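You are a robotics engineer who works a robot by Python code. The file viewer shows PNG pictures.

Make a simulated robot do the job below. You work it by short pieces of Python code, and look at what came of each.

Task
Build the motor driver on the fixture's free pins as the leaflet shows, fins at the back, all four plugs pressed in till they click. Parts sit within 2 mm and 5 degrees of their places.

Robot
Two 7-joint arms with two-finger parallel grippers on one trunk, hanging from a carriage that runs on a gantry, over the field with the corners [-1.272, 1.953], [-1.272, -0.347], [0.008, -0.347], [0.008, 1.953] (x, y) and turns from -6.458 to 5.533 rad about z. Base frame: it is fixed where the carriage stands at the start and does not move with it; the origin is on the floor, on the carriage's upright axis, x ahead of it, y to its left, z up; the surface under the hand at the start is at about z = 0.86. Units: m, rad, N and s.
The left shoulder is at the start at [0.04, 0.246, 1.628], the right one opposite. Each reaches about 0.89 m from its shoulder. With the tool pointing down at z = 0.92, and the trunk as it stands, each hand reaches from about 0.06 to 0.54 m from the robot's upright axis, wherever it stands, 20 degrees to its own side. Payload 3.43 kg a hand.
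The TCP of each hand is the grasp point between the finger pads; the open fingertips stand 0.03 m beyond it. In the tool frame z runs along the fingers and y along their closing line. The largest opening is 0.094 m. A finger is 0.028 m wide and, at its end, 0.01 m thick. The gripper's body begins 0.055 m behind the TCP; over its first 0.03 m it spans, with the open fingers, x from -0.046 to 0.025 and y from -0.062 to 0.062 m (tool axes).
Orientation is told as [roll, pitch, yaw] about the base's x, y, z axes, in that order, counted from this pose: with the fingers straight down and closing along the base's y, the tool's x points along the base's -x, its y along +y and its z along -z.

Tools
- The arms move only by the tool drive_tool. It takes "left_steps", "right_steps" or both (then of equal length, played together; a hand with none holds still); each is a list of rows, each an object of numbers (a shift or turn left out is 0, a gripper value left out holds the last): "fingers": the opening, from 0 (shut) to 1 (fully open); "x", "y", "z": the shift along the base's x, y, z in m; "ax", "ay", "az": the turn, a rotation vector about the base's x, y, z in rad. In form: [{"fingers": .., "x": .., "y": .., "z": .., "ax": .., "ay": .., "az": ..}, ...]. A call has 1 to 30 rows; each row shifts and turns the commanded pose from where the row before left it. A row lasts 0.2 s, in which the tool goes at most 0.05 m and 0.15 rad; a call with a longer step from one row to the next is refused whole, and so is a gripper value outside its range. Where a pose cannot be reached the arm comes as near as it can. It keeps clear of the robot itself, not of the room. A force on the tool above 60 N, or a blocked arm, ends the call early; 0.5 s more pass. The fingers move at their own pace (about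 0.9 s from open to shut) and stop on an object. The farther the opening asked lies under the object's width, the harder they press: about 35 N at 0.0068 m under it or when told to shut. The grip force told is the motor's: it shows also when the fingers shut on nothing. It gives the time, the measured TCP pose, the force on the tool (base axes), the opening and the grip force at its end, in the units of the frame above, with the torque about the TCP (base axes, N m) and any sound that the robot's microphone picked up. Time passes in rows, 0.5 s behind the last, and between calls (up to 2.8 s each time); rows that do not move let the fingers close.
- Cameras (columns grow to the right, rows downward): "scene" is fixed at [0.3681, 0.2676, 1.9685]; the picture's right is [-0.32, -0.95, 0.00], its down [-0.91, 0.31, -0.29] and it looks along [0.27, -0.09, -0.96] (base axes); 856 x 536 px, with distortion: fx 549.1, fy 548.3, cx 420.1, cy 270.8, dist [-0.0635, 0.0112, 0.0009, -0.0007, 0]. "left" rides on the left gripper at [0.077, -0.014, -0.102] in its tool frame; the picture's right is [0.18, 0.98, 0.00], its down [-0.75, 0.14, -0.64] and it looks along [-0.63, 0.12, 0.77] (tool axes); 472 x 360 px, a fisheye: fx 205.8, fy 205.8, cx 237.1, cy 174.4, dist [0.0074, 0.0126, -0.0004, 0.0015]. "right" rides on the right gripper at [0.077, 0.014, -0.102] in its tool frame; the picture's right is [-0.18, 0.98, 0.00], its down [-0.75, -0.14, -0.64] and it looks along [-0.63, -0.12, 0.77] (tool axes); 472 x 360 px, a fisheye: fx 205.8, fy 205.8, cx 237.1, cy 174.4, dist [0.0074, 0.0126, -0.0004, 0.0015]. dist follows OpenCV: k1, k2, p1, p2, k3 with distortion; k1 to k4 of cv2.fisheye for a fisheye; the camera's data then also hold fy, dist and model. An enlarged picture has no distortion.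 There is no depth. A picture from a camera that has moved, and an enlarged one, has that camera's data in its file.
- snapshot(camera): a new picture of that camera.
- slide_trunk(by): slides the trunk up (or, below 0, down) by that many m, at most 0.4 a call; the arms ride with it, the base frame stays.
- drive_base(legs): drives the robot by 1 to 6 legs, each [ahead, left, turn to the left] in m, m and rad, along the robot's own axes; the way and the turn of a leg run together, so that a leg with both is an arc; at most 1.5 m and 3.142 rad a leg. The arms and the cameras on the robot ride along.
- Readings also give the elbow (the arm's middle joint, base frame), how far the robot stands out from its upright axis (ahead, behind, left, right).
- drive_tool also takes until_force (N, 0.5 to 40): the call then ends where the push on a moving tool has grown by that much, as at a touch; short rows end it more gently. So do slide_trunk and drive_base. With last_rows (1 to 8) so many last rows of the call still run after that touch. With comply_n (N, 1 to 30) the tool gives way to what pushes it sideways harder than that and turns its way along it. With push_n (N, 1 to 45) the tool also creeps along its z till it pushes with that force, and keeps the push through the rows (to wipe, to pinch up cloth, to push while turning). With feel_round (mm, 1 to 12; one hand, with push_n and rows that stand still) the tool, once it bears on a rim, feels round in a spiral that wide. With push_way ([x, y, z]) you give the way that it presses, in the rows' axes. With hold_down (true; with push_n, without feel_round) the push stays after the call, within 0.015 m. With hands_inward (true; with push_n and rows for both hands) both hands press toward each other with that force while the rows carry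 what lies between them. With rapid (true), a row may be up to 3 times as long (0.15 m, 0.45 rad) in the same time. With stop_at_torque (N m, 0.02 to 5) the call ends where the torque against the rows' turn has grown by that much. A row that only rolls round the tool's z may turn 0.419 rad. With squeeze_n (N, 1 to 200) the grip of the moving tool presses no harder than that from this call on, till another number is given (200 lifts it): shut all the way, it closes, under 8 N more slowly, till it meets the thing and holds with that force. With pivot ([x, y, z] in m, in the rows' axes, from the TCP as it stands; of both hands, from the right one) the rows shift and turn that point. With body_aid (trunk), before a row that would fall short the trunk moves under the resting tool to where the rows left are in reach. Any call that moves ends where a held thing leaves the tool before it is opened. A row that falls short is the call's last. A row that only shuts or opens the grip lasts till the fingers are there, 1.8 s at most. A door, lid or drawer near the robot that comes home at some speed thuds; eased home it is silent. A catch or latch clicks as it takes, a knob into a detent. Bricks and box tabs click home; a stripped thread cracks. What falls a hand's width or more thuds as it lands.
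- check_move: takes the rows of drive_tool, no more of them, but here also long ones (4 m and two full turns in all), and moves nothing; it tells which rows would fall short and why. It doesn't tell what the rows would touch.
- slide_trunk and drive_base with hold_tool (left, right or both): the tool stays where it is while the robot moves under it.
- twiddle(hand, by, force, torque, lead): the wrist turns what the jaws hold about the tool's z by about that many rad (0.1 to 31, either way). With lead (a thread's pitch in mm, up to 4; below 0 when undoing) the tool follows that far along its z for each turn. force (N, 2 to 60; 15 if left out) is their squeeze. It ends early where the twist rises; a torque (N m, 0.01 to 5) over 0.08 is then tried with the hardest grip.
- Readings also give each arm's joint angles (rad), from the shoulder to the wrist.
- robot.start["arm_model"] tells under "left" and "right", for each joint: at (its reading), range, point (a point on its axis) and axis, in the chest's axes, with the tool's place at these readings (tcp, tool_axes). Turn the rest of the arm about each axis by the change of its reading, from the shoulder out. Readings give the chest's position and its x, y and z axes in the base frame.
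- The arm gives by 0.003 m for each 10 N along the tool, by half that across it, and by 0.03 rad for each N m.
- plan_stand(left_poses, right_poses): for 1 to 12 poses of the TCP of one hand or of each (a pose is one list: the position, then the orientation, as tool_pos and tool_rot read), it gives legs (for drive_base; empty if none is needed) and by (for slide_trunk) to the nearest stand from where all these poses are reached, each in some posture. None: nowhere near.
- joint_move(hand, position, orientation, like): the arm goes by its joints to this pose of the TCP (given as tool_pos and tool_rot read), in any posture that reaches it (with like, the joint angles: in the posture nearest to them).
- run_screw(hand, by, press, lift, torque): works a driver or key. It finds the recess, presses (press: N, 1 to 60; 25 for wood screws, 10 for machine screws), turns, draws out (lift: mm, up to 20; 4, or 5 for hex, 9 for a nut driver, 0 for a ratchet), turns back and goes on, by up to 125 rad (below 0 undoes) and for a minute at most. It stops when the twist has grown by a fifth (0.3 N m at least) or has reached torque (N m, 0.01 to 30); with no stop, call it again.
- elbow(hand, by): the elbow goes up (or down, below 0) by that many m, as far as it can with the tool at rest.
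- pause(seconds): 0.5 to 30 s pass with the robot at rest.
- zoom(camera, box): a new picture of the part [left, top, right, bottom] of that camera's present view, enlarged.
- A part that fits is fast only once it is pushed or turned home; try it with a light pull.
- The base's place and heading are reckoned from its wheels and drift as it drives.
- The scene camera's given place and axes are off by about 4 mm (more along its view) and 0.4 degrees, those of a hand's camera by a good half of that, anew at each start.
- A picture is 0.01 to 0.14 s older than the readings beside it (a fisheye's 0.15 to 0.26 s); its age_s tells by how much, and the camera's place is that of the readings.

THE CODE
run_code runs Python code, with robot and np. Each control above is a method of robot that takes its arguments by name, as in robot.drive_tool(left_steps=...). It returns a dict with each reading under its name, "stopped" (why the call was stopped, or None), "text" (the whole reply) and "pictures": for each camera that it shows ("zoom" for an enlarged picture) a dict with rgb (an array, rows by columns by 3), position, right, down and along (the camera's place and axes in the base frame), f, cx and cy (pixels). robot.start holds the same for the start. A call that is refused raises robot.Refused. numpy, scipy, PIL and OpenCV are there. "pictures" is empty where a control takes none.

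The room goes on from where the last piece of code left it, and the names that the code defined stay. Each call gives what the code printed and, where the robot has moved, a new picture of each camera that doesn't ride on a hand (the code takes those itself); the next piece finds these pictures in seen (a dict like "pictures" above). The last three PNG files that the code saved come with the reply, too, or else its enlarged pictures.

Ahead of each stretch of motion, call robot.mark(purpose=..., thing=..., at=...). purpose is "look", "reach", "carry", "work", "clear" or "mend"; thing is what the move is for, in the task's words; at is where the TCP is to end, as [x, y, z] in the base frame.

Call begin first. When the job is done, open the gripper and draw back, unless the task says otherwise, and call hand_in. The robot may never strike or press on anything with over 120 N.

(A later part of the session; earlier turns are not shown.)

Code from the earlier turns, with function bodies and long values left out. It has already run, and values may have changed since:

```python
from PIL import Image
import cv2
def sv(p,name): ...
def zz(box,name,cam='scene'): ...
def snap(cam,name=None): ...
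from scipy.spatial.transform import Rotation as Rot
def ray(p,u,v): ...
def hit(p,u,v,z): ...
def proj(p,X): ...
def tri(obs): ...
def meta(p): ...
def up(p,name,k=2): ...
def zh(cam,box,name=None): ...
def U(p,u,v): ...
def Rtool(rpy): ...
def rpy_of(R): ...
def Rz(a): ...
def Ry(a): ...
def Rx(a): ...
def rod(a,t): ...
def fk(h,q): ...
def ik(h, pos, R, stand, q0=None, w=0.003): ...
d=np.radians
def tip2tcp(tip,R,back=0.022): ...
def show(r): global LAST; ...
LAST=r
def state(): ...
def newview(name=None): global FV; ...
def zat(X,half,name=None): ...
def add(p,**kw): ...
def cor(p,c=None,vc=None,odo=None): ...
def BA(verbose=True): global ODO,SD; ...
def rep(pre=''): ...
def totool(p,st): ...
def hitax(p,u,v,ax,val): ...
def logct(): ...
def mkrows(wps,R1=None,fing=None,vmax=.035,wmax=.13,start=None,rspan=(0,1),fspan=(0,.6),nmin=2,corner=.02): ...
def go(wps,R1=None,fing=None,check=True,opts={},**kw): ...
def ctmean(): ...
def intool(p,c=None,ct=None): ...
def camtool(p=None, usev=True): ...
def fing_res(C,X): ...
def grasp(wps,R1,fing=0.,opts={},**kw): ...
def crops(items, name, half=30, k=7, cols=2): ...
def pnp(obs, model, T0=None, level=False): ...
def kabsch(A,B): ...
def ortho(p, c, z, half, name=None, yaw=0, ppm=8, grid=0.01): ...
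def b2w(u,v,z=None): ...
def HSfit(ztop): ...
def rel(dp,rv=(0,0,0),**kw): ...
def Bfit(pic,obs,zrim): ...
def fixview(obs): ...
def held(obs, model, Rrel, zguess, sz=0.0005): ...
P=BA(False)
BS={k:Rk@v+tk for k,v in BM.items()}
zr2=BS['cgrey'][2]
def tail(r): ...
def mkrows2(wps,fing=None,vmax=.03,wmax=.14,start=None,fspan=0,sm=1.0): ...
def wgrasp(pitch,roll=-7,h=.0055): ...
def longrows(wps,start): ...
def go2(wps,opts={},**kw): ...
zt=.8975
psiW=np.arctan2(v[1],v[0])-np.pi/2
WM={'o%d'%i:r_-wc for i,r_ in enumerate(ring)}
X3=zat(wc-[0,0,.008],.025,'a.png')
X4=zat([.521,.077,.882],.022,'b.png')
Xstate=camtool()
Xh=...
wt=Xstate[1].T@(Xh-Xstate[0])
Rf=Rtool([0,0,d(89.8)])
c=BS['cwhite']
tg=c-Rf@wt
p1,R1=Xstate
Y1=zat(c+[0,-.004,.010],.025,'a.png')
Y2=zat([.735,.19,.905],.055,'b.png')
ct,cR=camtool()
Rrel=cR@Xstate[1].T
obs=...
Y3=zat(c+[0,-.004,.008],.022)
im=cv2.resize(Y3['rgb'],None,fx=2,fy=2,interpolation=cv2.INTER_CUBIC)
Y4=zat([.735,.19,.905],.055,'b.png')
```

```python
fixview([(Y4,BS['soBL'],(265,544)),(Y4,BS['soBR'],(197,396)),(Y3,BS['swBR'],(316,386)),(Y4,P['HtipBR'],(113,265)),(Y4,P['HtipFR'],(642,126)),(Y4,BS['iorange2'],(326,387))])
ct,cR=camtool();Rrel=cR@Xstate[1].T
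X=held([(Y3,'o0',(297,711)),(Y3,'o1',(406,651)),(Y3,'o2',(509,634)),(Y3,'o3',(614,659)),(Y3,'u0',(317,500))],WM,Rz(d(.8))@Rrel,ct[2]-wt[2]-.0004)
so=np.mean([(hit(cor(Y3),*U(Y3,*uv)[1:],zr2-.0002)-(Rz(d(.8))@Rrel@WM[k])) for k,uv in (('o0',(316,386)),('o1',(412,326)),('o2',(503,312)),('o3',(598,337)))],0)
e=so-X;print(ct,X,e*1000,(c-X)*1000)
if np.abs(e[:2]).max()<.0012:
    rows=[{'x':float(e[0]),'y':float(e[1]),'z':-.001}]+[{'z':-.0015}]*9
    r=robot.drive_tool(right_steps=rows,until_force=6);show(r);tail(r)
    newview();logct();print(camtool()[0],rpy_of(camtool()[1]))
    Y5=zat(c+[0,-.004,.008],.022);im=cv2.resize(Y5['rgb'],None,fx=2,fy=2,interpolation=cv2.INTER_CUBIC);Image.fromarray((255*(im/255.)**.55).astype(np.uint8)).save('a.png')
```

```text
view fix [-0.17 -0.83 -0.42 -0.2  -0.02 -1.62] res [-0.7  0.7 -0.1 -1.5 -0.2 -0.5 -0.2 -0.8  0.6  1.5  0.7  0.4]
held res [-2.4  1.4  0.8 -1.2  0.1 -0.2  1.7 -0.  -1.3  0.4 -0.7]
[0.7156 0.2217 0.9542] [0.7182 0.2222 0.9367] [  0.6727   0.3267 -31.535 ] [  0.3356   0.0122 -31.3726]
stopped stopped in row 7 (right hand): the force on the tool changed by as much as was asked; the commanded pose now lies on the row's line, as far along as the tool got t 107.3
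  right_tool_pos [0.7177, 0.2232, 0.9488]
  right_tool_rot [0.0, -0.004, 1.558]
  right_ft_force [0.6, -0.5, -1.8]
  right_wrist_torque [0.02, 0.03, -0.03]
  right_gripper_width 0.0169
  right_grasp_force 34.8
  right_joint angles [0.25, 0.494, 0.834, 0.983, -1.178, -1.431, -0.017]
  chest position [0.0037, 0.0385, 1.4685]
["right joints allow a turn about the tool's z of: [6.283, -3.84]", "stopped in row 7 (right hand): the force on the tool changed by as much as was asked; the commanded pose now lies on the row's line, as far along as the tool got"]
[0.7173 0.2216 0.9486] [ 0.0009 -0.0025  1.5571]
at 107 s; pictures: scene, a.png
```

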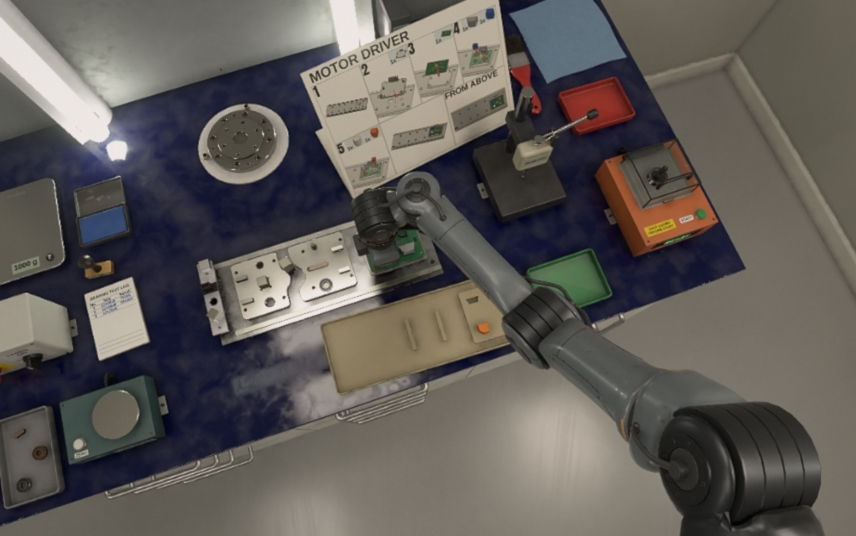

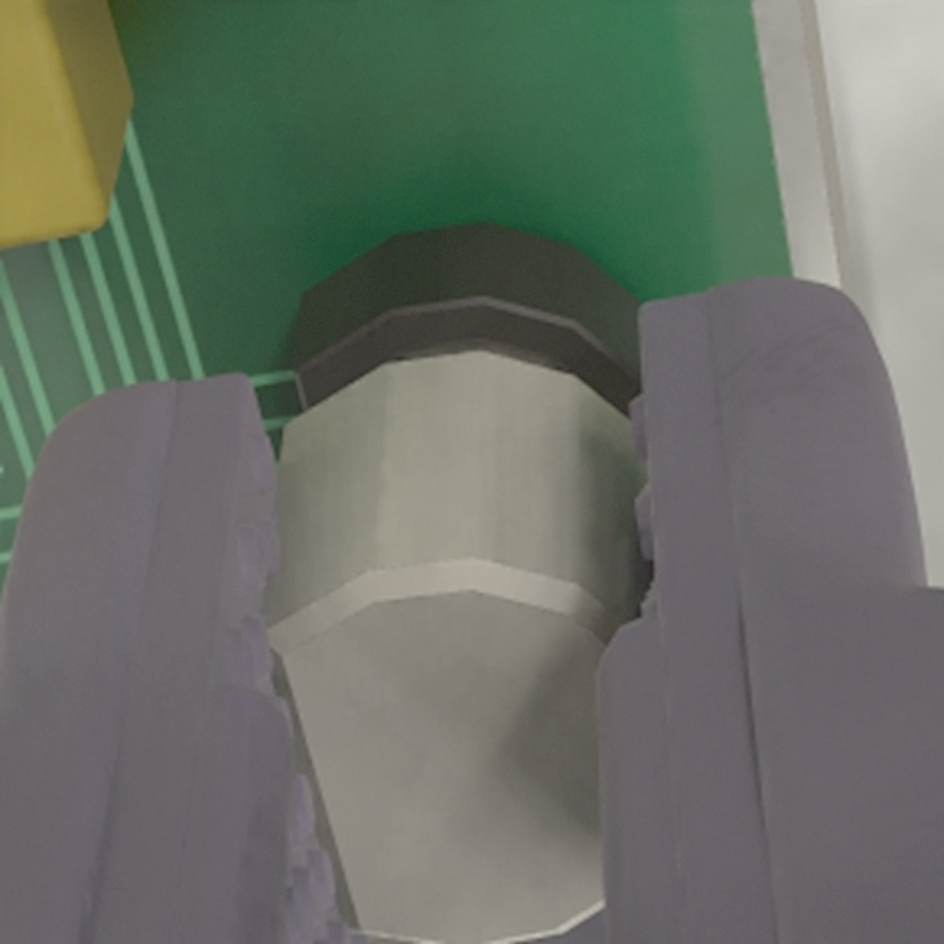

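```python
r=robot.drive_tool(right_steps=[{'z':-.0015}]*10,until_force=22);show(r);tail(r)
newview();logct();print(camtool()[0],rpy_of(camtool()[1]))
Y6=zat(c+[0,-.004,.008],.022);im=cv2.resize(Y6['rgb'],None,fx=2,fy=2,interpolation=cv2.INTER_CUBIC);Image.fromarray((255*(im/255.)**.55).astype(np.uint8)).save('a.png');Y7=zat([.735,.19,.905],.055,'b.png')
```

```text
stopped stopped in row 10 (right hand): the force on the tool changed by as much as was asked; the commanded pose now lies on the row's line, as far along as the tool got t 109.8
  right_tool_pos [0.7168, 0.2223, 0.9423]
  right_tool_rot [0.0, -0.004, 1.559]
  right_ft_force [-1.9, -1.4, 0.4]
  right_wrist_torque [-0.06, -0.01, -0.03]
  right_gripper_width 0.0169
  right_grasp_force 35.5
  right_joint angles [0.241, 0.501, 0.812, 0.972, -1.154, -1.405, -0.026]
  chest position [0.0037, 0.0385, 1.4684]
["right joints allow a turn about the tool's z of: [6.283, -3.84]", 'heard: snap', "stopped in row 10 (right hand): the force on the tool changed by as much as was asked; the commanded pose now lies on the row's line, as far along as the tool got"]
[0.7168 0.2216 0.9421] [ 0.     -0.0018  1.5572]
at 110 s; pictures: scene, a.png, b.png
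```

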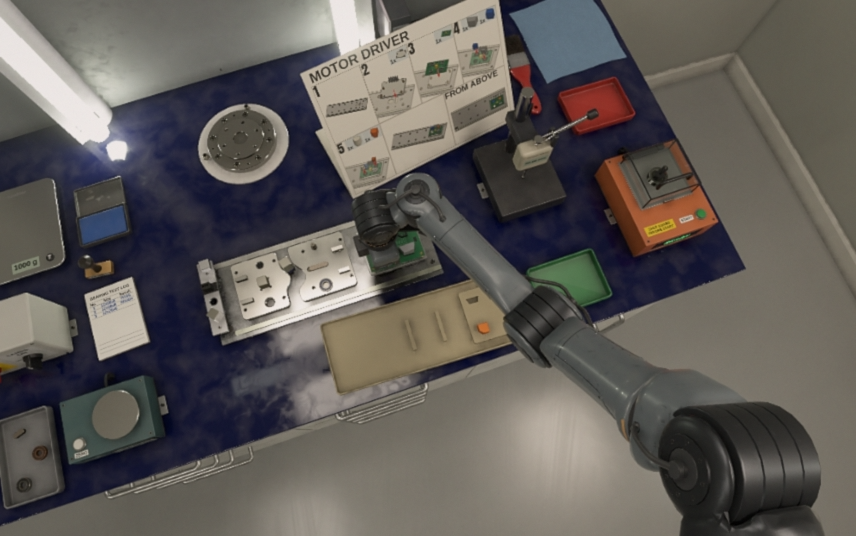

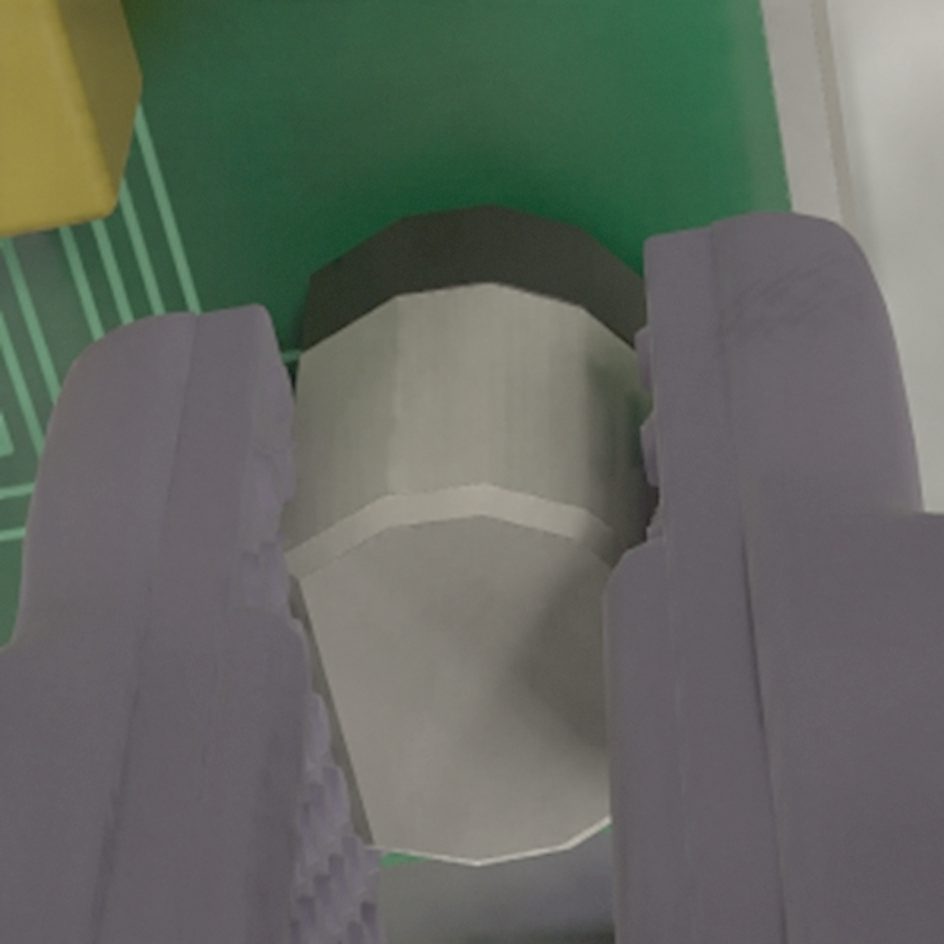

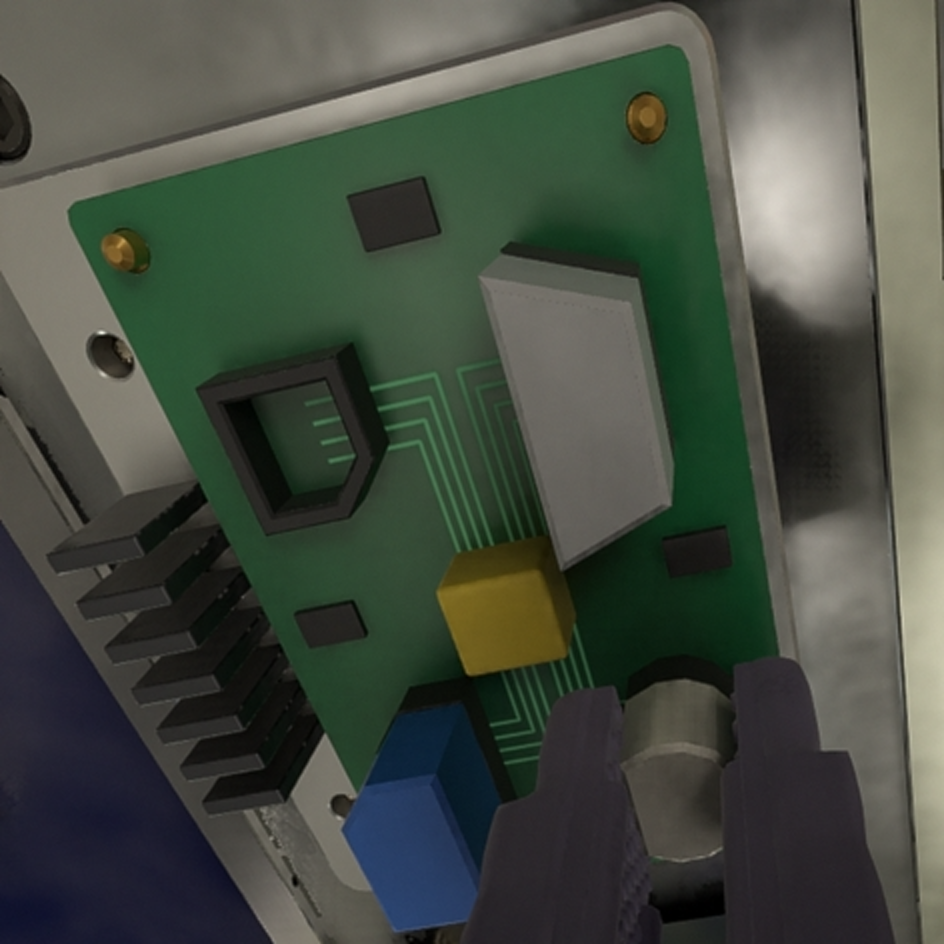

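```python
oc=(P['orFR']+P['orBL'])/2;v=P['orBL']-P['orBR'];yawO=np.arctan2(v[1],v[0]);print(oc,np.degrees(yawO));RO=Rtool([0,0,yawO])
p0=(state()[0]+camtool()[0])/2;Rn=state()[1]
wps=[([p0[0],p0[1],.978],Rn,.014),([oc[0]-.001,oc[1],.95],RO,.035),([oc[0]-.001,oc[1],.932],RO,.012)]
ck=robot.check_move(right_steps=longrows(wps+[([oc[0],oc[1],.906],RO)],(p0,Rn)))['text'];print(ck)
if 'every row' in ck:
    robot.mark(purpose='clear',thing='white plug',at=[float(p0[0]),float(p0[1]),0.975])
    r=robot.drive_tool(right_steps=[{'fingers':.33}]);show(r)
    robot.mark(purpose='reach',thing='orange plug',at=[float(oc[0]),float(oc[1]),0.906])
    go2(wps,start=(p0,Rn))
    newview('c.png');logct();print(camtool()[0],rpy_of(camtool()[1]))
    Z1=zat(oc-[0,0,.005],.025,'a.png');SZ=zz([355,205,450,280],'b.png');SZ['cam']='scene'
```

```text
[0.5221 0.0767 0.8879] 88.02620769888401
every row is in reach
stopped None t 110.5
  right_tool_pos [0.7164, 0.2223, 0.9425]
  right_tool_rot [0.0, -0.004, 1.558]
  right_ft_force [-0.1, 0.2, -0.3]
  right_wrist_torque [0.0, 0.02, -0.05]
  right_gripper_width 0.0308
  right_grasp_force 0.1
  right_joint angles [0.241, 0.499, 0.812, 0.974, -1.154, -1.405, -0.026]
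  chest position [0.0037, 0.0385, 1.4686]
stopped None t 115.8
  right_tool_pos [0.5223, 0.0799, 0.9331]
  right_tool_rot [0.004, 0.003, 1.539]
  right_ft_force [0.7, -0.1, -0.2]
  right_wrist_torque [-0.04, 0.02, 0.0]
  right_gripper_width 0.0308
  right_grasp_force 0.1
  right_joint angles [-0.431, 1.569, -0.651, 1.932, -0.522, -0.314, 1.504]
  chest position [0.0036, 0.0394, 1.4694]
["right joints allow a turn about the tool's z of: [1.396, -4.363]"]
[0.522  0.077  0.9323] [0.0033 0.0059 1.5397]
at 116 s; pictures: scene, c.png, a.png, b.png
```

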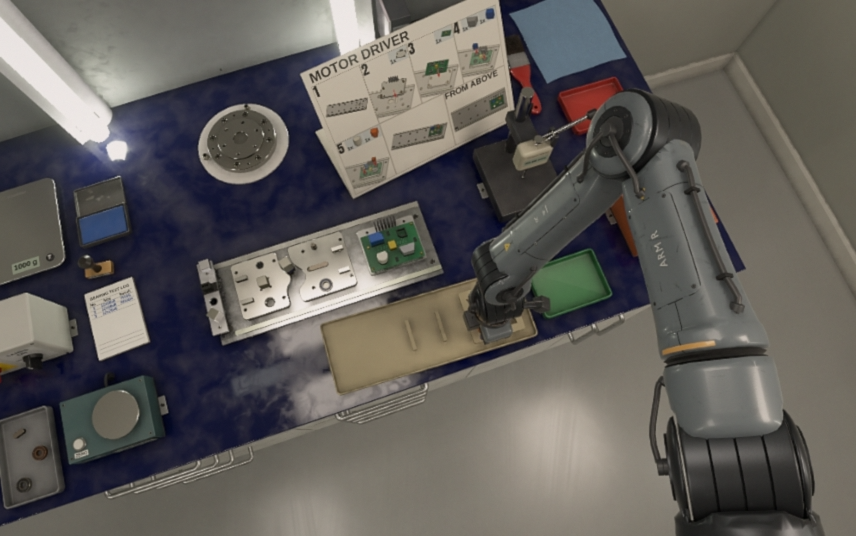

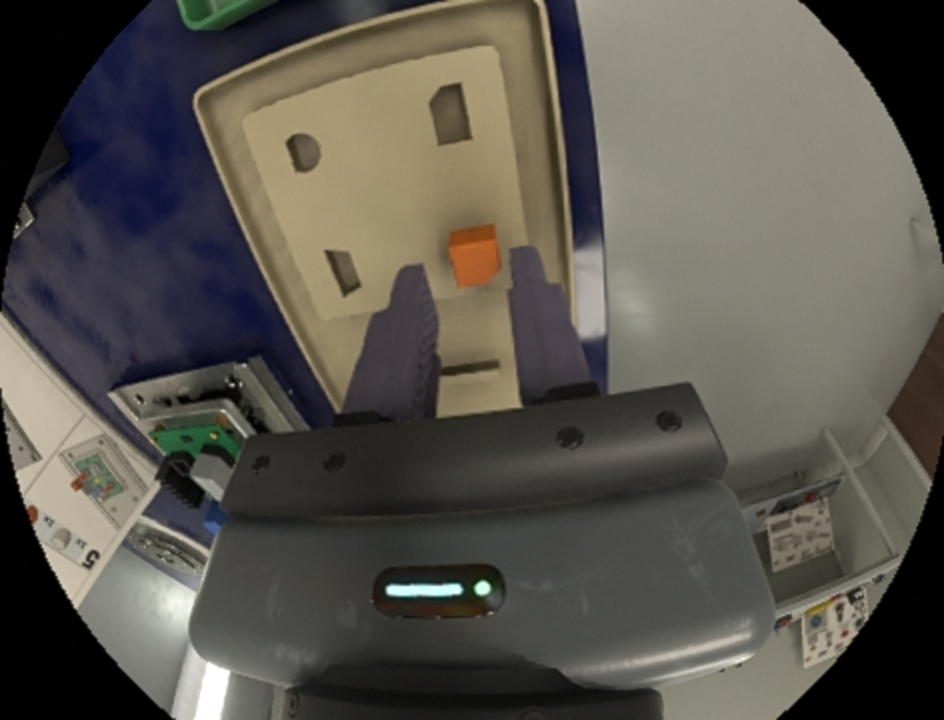

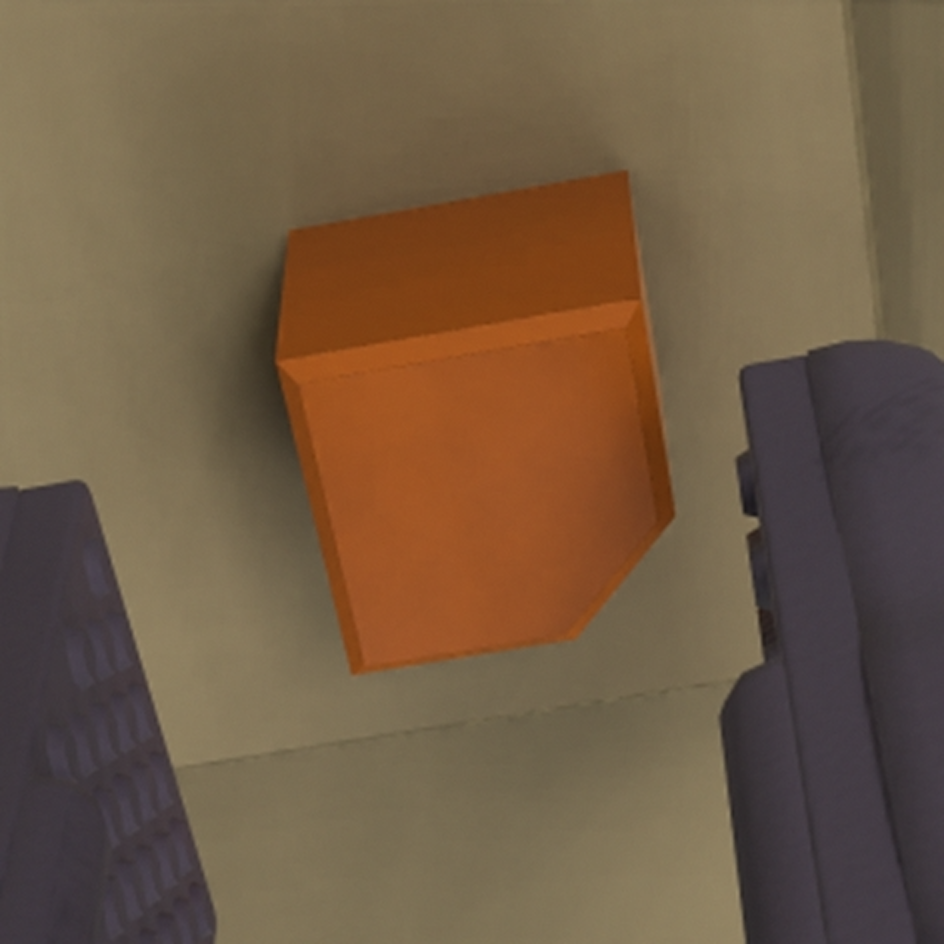

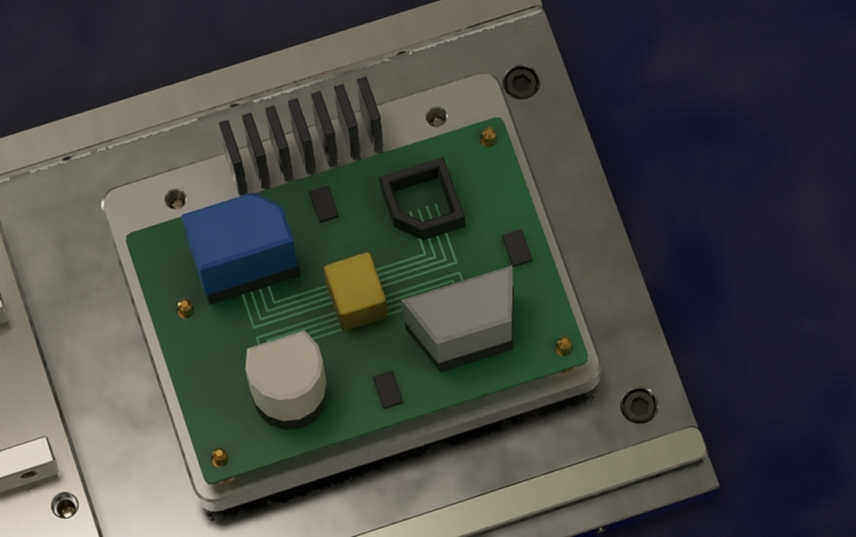

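```python
print(LAST['right_elbow'])
fixview([(Z1,P[k],uv) for k,uv in dict(orBL=(363,665),orBR=(300,385),orFR=(626,326),OoBL=(351,675),OoFR=(639,298),OuFR=(627,170)).items()]);print(camtool()[0])
OM={k:hit(cor(Z1),*U(Z1,*uv)[1:],P['OoFR'][2])-oc for k,uv in dict(oFR=(639,298),oBR=(276,361),oBL=(351,675)).items()}
for k,uv in dict(uFR=(627,170),uBR=(290,231)).items(): OM[k]=hit(cor(Z1),*U(Z1,*uv)[1:],P['OuFR'][2])-oc
OM['iBR']=P['orBR']-oc;OM['iFR']=P['orFR']-oc
for k in OM: print(k,OM[k]*1000)
g3=oc+.001*RO[:,1]
r=grasp([[g3[0],g3[1]-.001,.906]],RO,start=camtool(),vmax=.01)
newview();logct();print(camtool()[0],rpy_of(camtool()[1]))
Z2=zat(oc-[0,0,.010],.025,'a.png');Zstate=((state()[0]+camtool()[0])/2,camtool()[1]);ZV=FV
if r['stopped'] is None and .016<r['right_gripper_width']<.021:
    c=BS['corange']+[0,.0005,0];Rf=Rtool([0,0,d(89.8)])
    robot.mark(purpose='carry',thing='orange plug',at=[float(c[0]),float(c[1]),0.941])
    p1=Zstate[0];tg=c+[-.001,0,0]
    go2([([p1[0],p1[1],.935],Zstate[1],.013),([.66,.13,.982],Rf),([tg[0],tg[1],.982],Rf),([tg[0],tg[1],.962],Rf,.01)],start=Zstate)
    newview();logct();print(camtool()[0],rpy_of(camtool()[1]),LAST['right_elbow'])
    Z3=zat(c+[0,-.004,.012],.028,'b.png');Z4=zat([.745,.165,.905],.055,'c.png')
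```

```text
[0.58, -0.0662, 1.4392]
view fix [ 1.21  0.86  1.31  0.2  -0.25  0.19] res [ 1.   0.4 -0.8 -0.  -0.5  0.7  0.4  0.1  0.2 -0.7 -0.2 -0.4]
[0.5233 0.0779 0.9336]
oFR [-10.0481  -9.4519  -1.011 ]
oBR [  9.426  -10.1546  -1.011 ]
oBL [10.1739  9.4236 -1.011 ]
uFR [-10.1423  -9.5387 -17.7869]
uBR [  9.3996 -10.193  -17.7869]
iBR [ 8.4567 -9.0681  0.0755]
iFR [-9.0601 -8.4423 -0.0101]
stopped None t 117.6
  right_tool_pos [0.5197, 0.0764, 0.9043]
  right_tool_rot [-0.005, 0.0, 1.53]
  right_ft_force [-0.1, 0.1, -0.4]
  right_wrist_torque [0.0, 0.02, 0.0]
  right_gripper_width 0.0184
  right_grasp_force 35.6
  right_joint angles [-0.419, 1.466, -0.653, 1.864, -0.529, -0.356, 1.44]
  chest position [0.0036, 0.0394, 1.4693]
[0.519  0.0753 0.906 ] [-0.0071 -0.0003  1.531 ]
stopped None t 121.3
  right_tool_pos [0.7582, 0.1691, 0.962]
  right_tool_rot [0.005, -0.002, 1.568]
  right_ft_force [0.1, 0.1, 0.5]
  right_wrist_torque [0.0, -0.01, -0.03]
  right_gripper_width 0.0184
  right_grasp_force 34.8
  right_joint angles [0.286, 1.185, -0.517, 0.899, -1.18, -0.159, 0.75]
  chest position [0.0036, 0.0394, 1.4693]
["right joints allow a turn about the tool's z of: [6.283, -4.014]"]
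[0.7582 0.168  0.9616] [ 0.0029 -0.0023  1.5674] [0.5642, -0.0071, 1.3425]
at 121 s; pictures: scene, a.png, b.png, c.png
```

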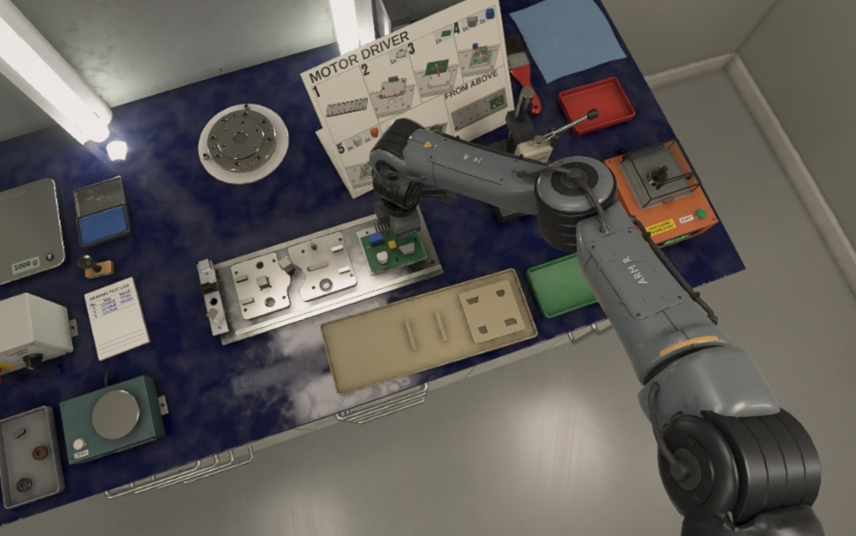

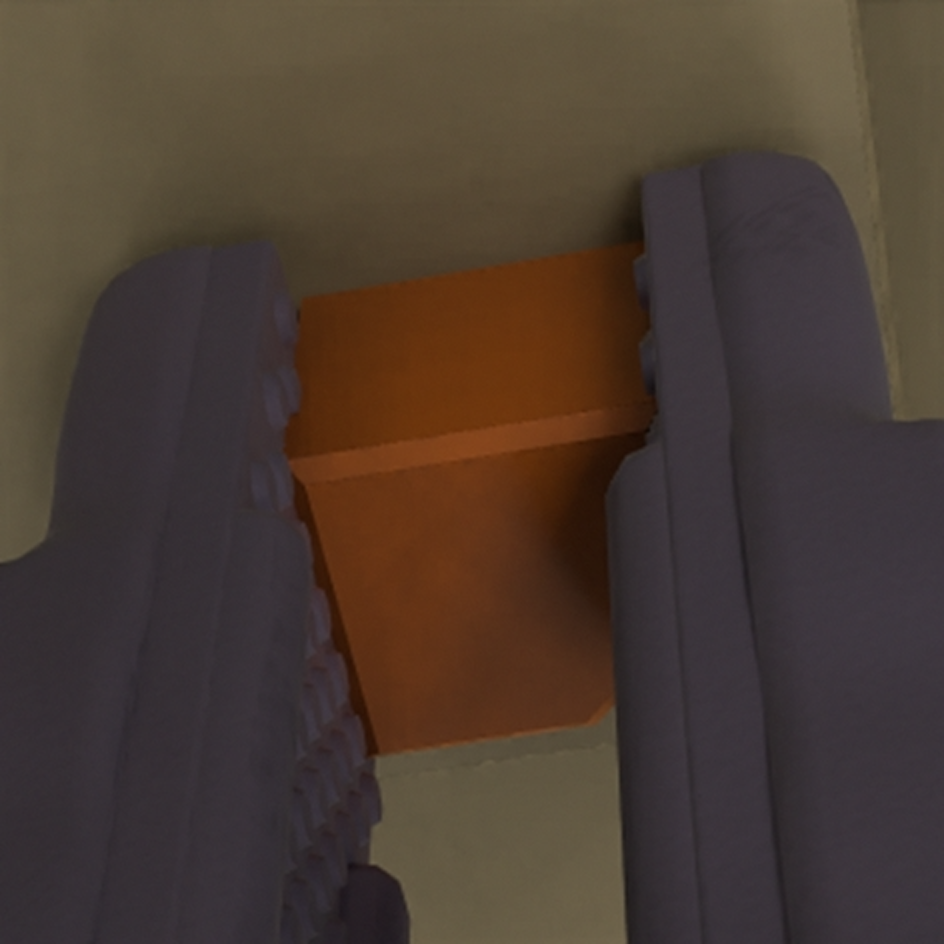

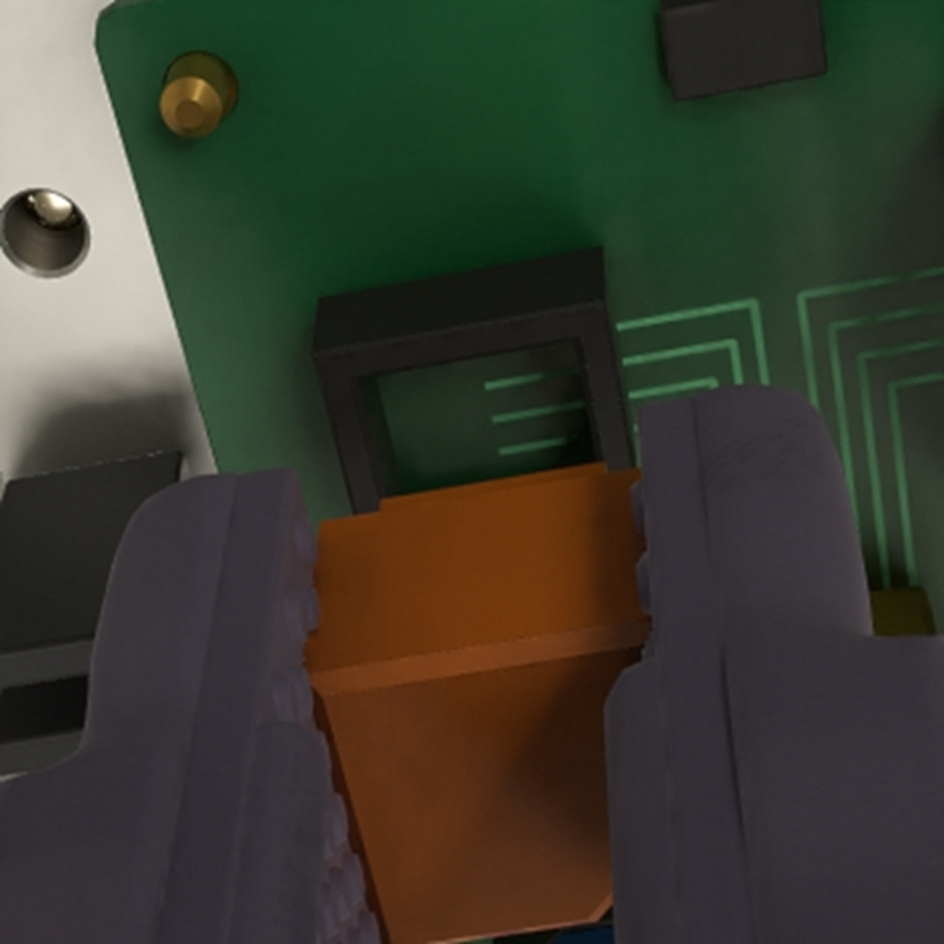

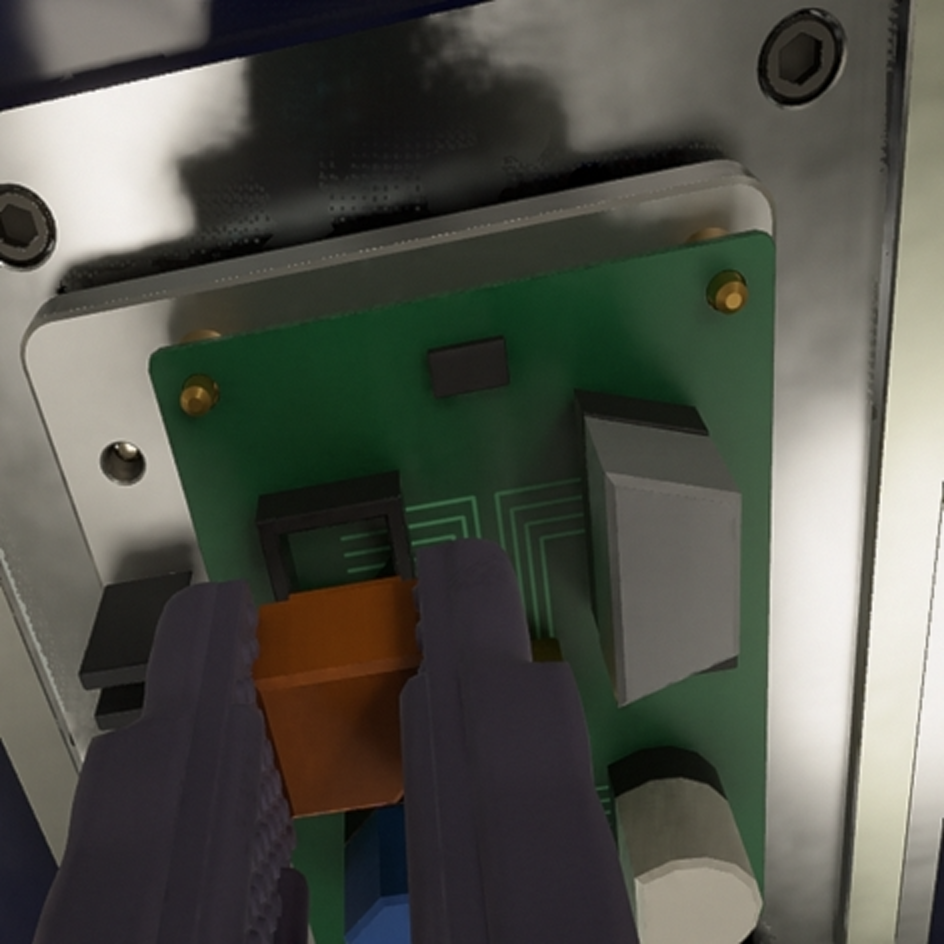

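```python
fixview([(Z3,BS['soBR'],(313,354)),(Z3,BS['iorange1'],(355,378)),(Z3,BS['iorange2'],(579,338)),(Z3,P['HtipBR'],(189,115)),(Z4,P['HtipFR'],(733,301)),(Z3,P['HhBR'],(44,233)),(Z4,P['fScrewF'],(802,58)),(Z4,BS['swBR'],(616,798))])
ct,cR=camtool();Rrel=cR@Zstate[1].T;print(ct,rpy_of(cR),np.degrees(Rot.from_matrix(Rrel).as_rotvec()))
dzO=.9055-oc[2]
X=held([(Z3,'uBR',(322,522)),(Z3,'oBR',(307,673)),(Z3,'iBR',(327,698)),(Z4,'oBL',(292,819))],OM,Rrel,ct[2]-dzO)
offs=np.mean([hit(cor(Z3),*U(Z3,*uv)[1:],zr2)-BS[k] for k,uv in (('iorange1',(355,378)),('iorange2',(579,338)))],0)
e=BS['corange']+offs-X;print(X,offs*1000,e*1000)
a=hit(cor(Z3),*U(Z3,380,501)[1:],X[2]-.0248);b=hit(cor(Z3),*U(Z3,606,462)[1:],X[2]-.0248);a2=hit(cor(Z3),*U(Z3,355,378)[1:],zr2);b2=hit(cor(Z3),*U(Z3,579,338)[1:],zr2)
print((a2-a)*1000,(b2-b)*1000,np.degrees(np.arctan2((a-b)[1],(a-b)[0])),np.degrees(np.arctan2((a2-b2)[1],(a2-b2)[0])))
```

```text
view fix [-0.09 -0.25  0.29  0.05  0.23 -0.88] res [ 0.1 -3.2  1.1 -0.6 -1.7 -0.1 -1.1  0.1  0.8  0.6 -1.3  0.9  1.   3.2  0.4 -1.1]
[0.7582 0.1677 0.9619] [ 0.0031 -0.0023  1.5666] [0.132  0.583  2.0382]
held res [ 1.6  0.1 -0.6  0.3 -0.  -0.2 -0.3 -0.4  0.2]
[0.759  0.1699 0.9443] [-0.0467  0.0024  0.1225] [  1.4937  -1.5018 -39.013 ]
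[  1.8235  -1.748  -14.2118] [  1.0591  -1.7476 -14.2118] -0.26204346654916055 -0.250120431222163
at 121 s; pictures: none, as the robot has not moved
```

```python
robot.mark(purpose='work',thing='orange plug',at=[0.7597,0.1675,0.941])
rel([.00145,-.00125,-.010],[-.008,0,0],vmax=.004)
newview();logct();print(camtool()[0],rpy_of(camtool()[1]))
Z5=zat(c+[0,-.006,.008],.026);im=cv2.resize(Z5['rgb'],None,fx=2,fy=2,interpolation=cv2.INTER_CUBIC);Image.fromarray((255*(im/255.)**.55).astype(np.uint8)).save('a.png');Z6=zat([.745,.165,.905],.055,'b.png')
```

```text
stopped None t 122.4
  right_tool_pos [0.7594, 0.1674, 0.9517]
  right_tool_rot [0.006, 0.006, 1.569]
  right_ft_force [-0.2, -0.5, 0.6]
  right_wrist_torque [-0.01, 0.04, -0.01]
  right_gripper_width 0.0184
  right_grasp_force 34.9
  right_joint angles [0.326, 1.154, -0.541, 0.833, -1.178, -0.169, 0.709]
  chest position [0.0035, 0.0393, 1.4693]
[0.759  0.1663 0.9511] [0.0065 0.0067 1.5673]
at 122 s; pictures: scene, a.png, b.png
```

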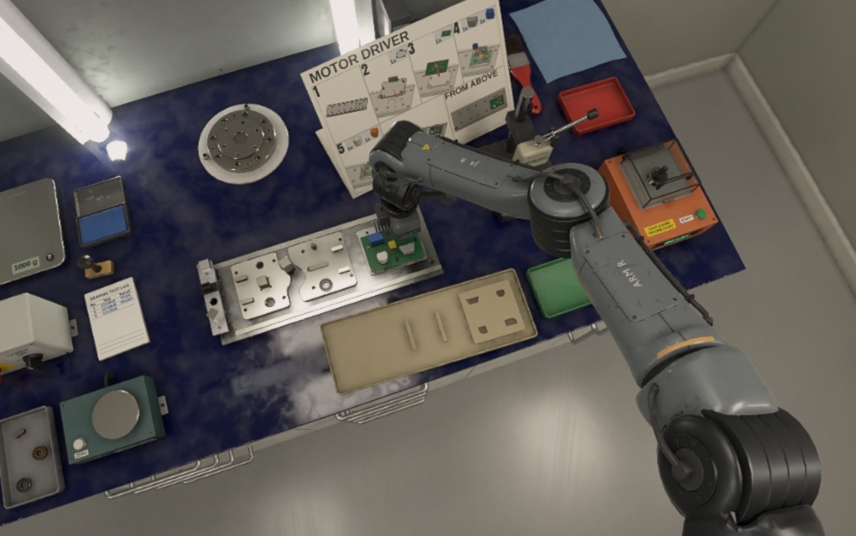

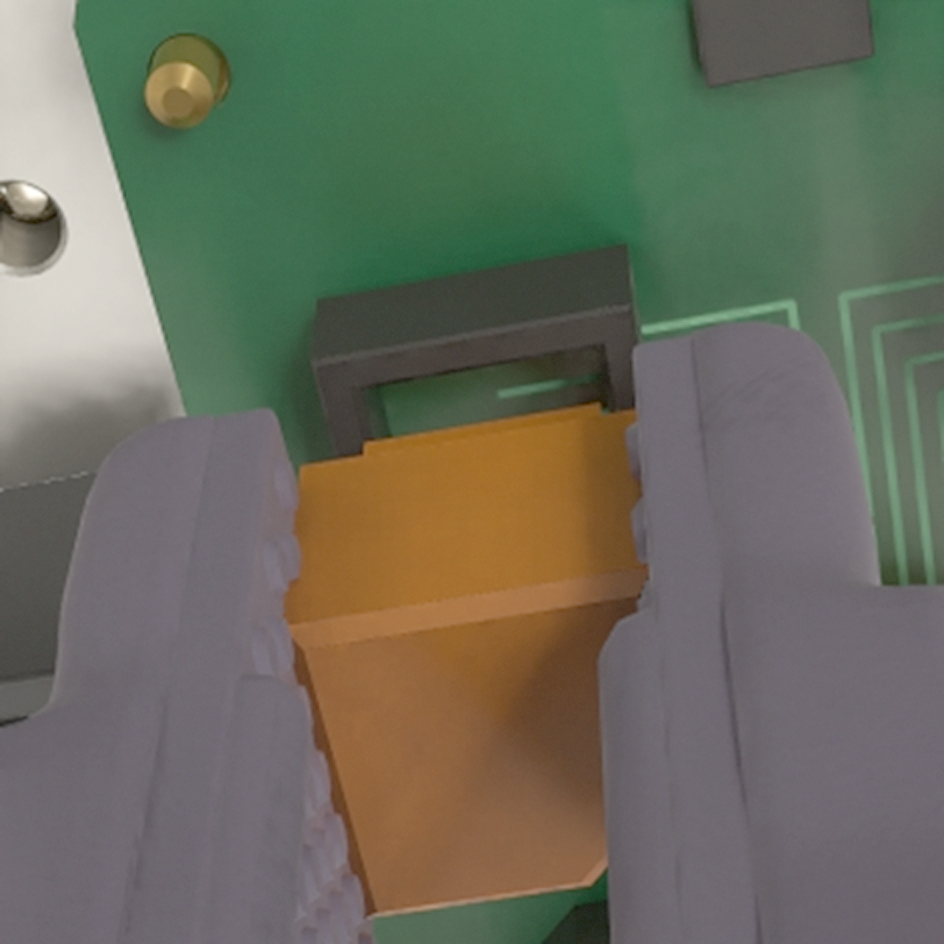

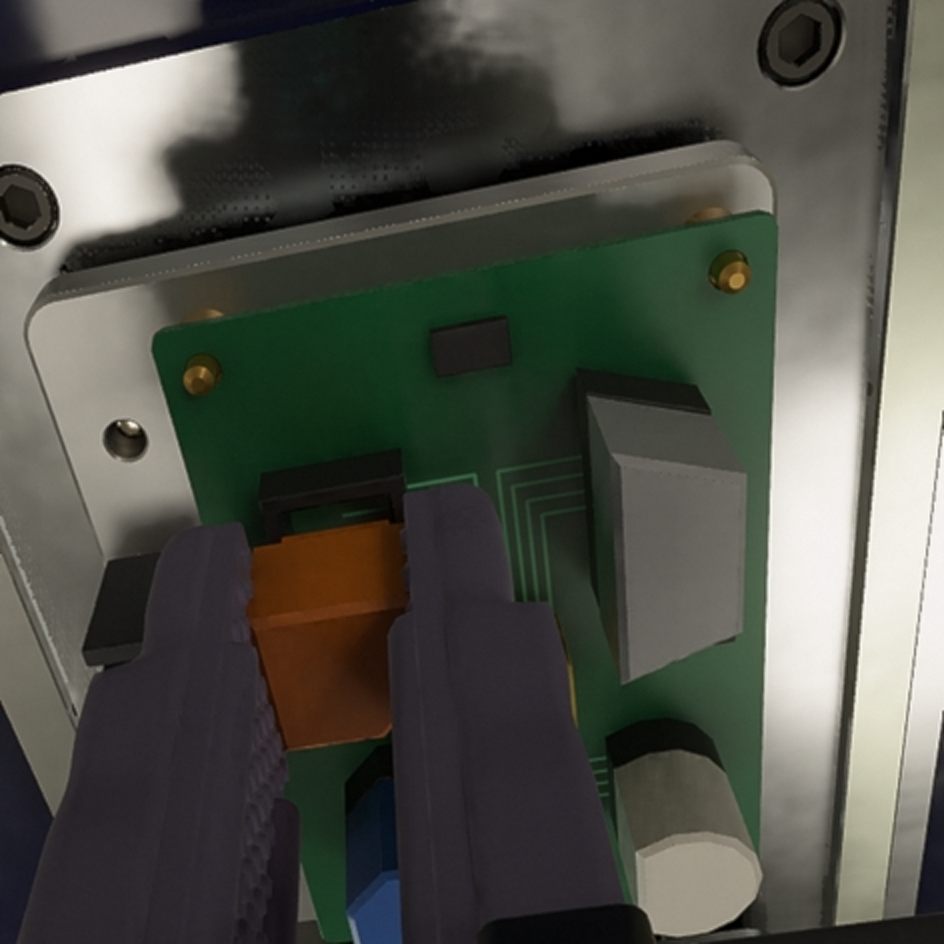

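```python
fixview([(Z5,BS['soBR'],(312,362)),(Z5,BS['iorange1'],(360,387)),(Z5,BS['iorange2'],(603,343)),(Z5,P['HtipBR'],(177,104)),(Z6,P['HtipFR'],(736,281)),(Z6,P['HhBR'],(125,441)),(Z6,P['fScrewF'],(801,40)),(Z6,BS['swBR'],(615,770))])
ct,cR=camtool();Rrel=cR@Zstate[1].T;print(ct,rpy_of(cR),np.degrees(Rot.from_matrix(Rrel).as_rotvec()))
X=held([(Z5,'uBR',(301,467)),(Z5,'oBR',(288,626)),(Z5,'iBR',(308,651)),(Z5,'oBL',(370,917))],OM,Rrel,ct[2]-dzO)
offs=np.mean([hit(cor(Z5),*U(Z5,*uv)[1:],zr2)-BS[k] for k,uv in (('iorange1',(360,387)),('iorange2',(603,343)))],0)
e=BS['corange']+offs-(X+Rrel@[0,0,-.026]);print(X,offs*1000,e*1000)
if np.abs(e[:2]).max()<.0012:
    rows=[{'x':float(e[0]),'y':float(e[1]),'z':-.001}]+[{'z':-.0015}]*9
    r=robot.drive_tool(right_steps=rows,until_force=6);show(r);tail(r)
    newview();logct();print(camtool()[0],rpy_of(camtool()[1]))
    Z7=zat(c+[0,-.006,.008],.022);im=cv2.resize(Z7['rgb'],None,fx=2,fy=2,interpolation=cv2.INTER_CUBIC);Image.fromarray((255*(im/255.)**.55).astype(np.uint8)).save('a.png')
    zz([375,210,430,260],'b.png')
```

```text
view fix [ 0.79  1.38  1.46  0.31  0.29 -1.31] res [ 0.2 -3.2  0.1 -0.2 -1.9  0.5 -1.1 -0.2  0.9  0.5 -0.2  0.6  1.3  2.6  0.2 -1.3]
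[0.7599 0.1677 0.9526] [0.0068 0.0064 1.566 ] [-0.3619  0.807   2.0048]
held res [ 2.5  0.1 -0.8 -0.1  0.2 -0.  -0.5  0.   0. ]
[0.7606 0.1697 0.9349] [-0.1347 -0.0592  0.1225] [ 0.0998 -1.198  -3.6116]
stopped stopped in row 7 (right hand): the force on the tool changed by as much as was asked; the commanded pose now lies on the row's line, as far along as the tool got t 124.2
  right_tool_pos [0.7605, 0.1677, 0.9475]
  right_tool_rot [0.006, 0.006, 1.569]
  right_ft_force [-0.2, 0.4, 0.6]
  right_wrist_torque [0.05, -0.02, 0.0]
  right_gripper_width 0.0184
  right_grasp_force 34.7
  right_joint angles [0.34, 1.141, -0.55, 0.805, -1.175, -0.171, 0.689]
  chest position [0.0036, 0.0395, 1.4693]
["right joints allow a turn about the tool's z of: [6.283, -4.014]", "stopped in row 7 (right hand): the force on the tool changed by as much as was asked; the commanded pose now lies on the row's line, as far along as the tool got"]
[0.7608 0.1683 0.9476] [0.0074 0.0052 1.5673]
at 124 s; pictures: scene, a.png, b.png
```

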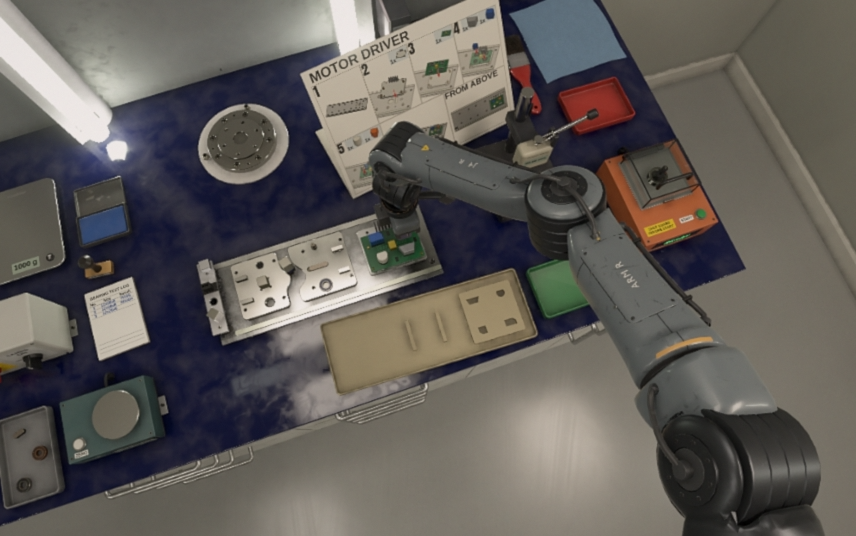

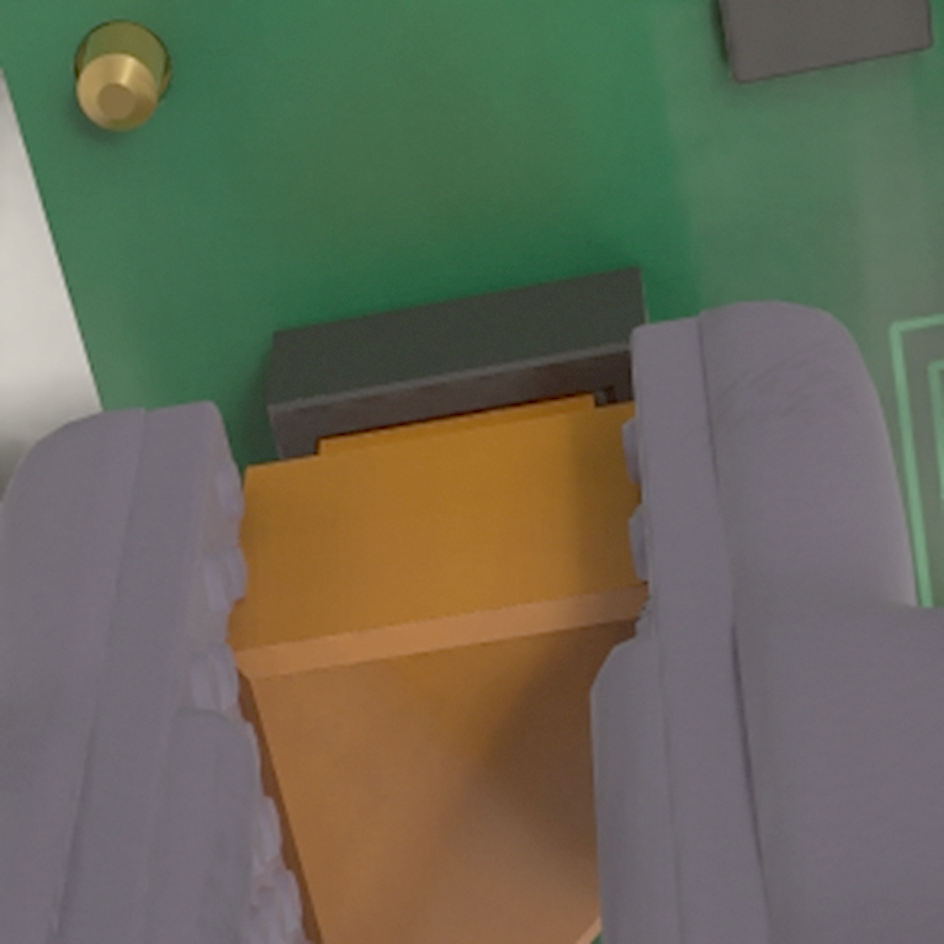

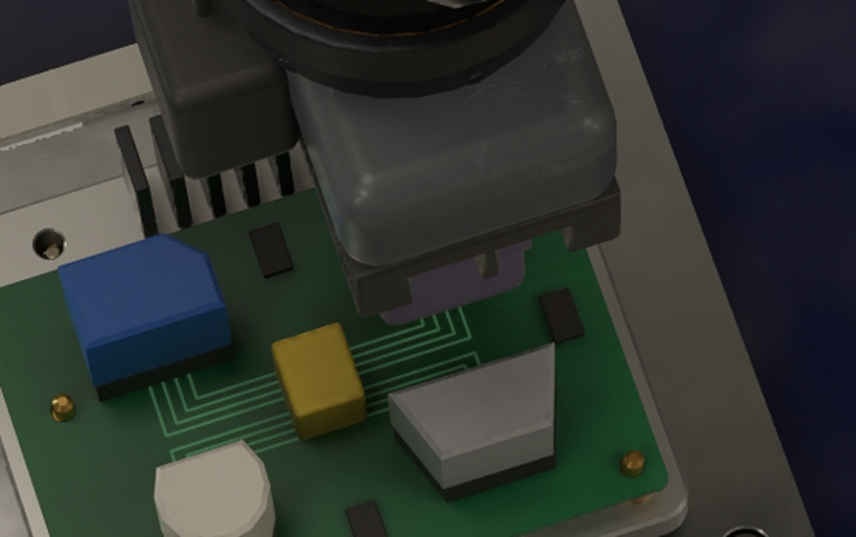

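```python
r=robot.drive_tool(right_steps=[{'x':-.0003,'z':-.0015}]+[{'z':-.0015}]*10,until_force=22);show(r);tail(r)
newview();logct();print(camtool()[0],rpy_of(camtool()[1]))
Z8=zat(c+[0,-.006,.008],.022);im=cv2.resize(Z8['rgb'],None,fx=2,fy=2,interpolation=cv2.INTER_CUBIC);Image.fromarray((255*(im/255.)**.55).astype(np.uint8)).save('a.png');Z9=zat([.745,.165,.905],.055,'b.png')
```

```text
stopped stopped in row 10 (right hand): the force on the tool changed by as much as was asked; the commanded pose now lies on the row's line, as far along as the tool got t 126.7
  right_tool_pos [0.7617, 0.1674, 0.9411]
  right_tool_rot [0.008, 0.001, 1.566]
  right_ft_force [-1.5, -1.5, 1.5]
  right_wrist_torque [0.09, 0.03, 0.06]
  right_gripper_width 0.0184
  right_grasp_force 34.9
  right_joint angles [0.351, 1.126, -0.559, 0.777, -1.162, -0.171, 0.67]
  chest position [0.0036, 0.0394, 1.4691]
["right joints allow a turn about the tool's z of: [6.283, -4.014]", 'heard: snap', "stopped in row 10 (right hand): the force on the tool changed by as much as was asked; the commanded pose now lies on the row's line, as far along as the tool got"]
[0.7601 0.1662 0.9419] [0.009  0.0033 1.5678]
at 127 s; pictures: scene, a.png, b.png
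```

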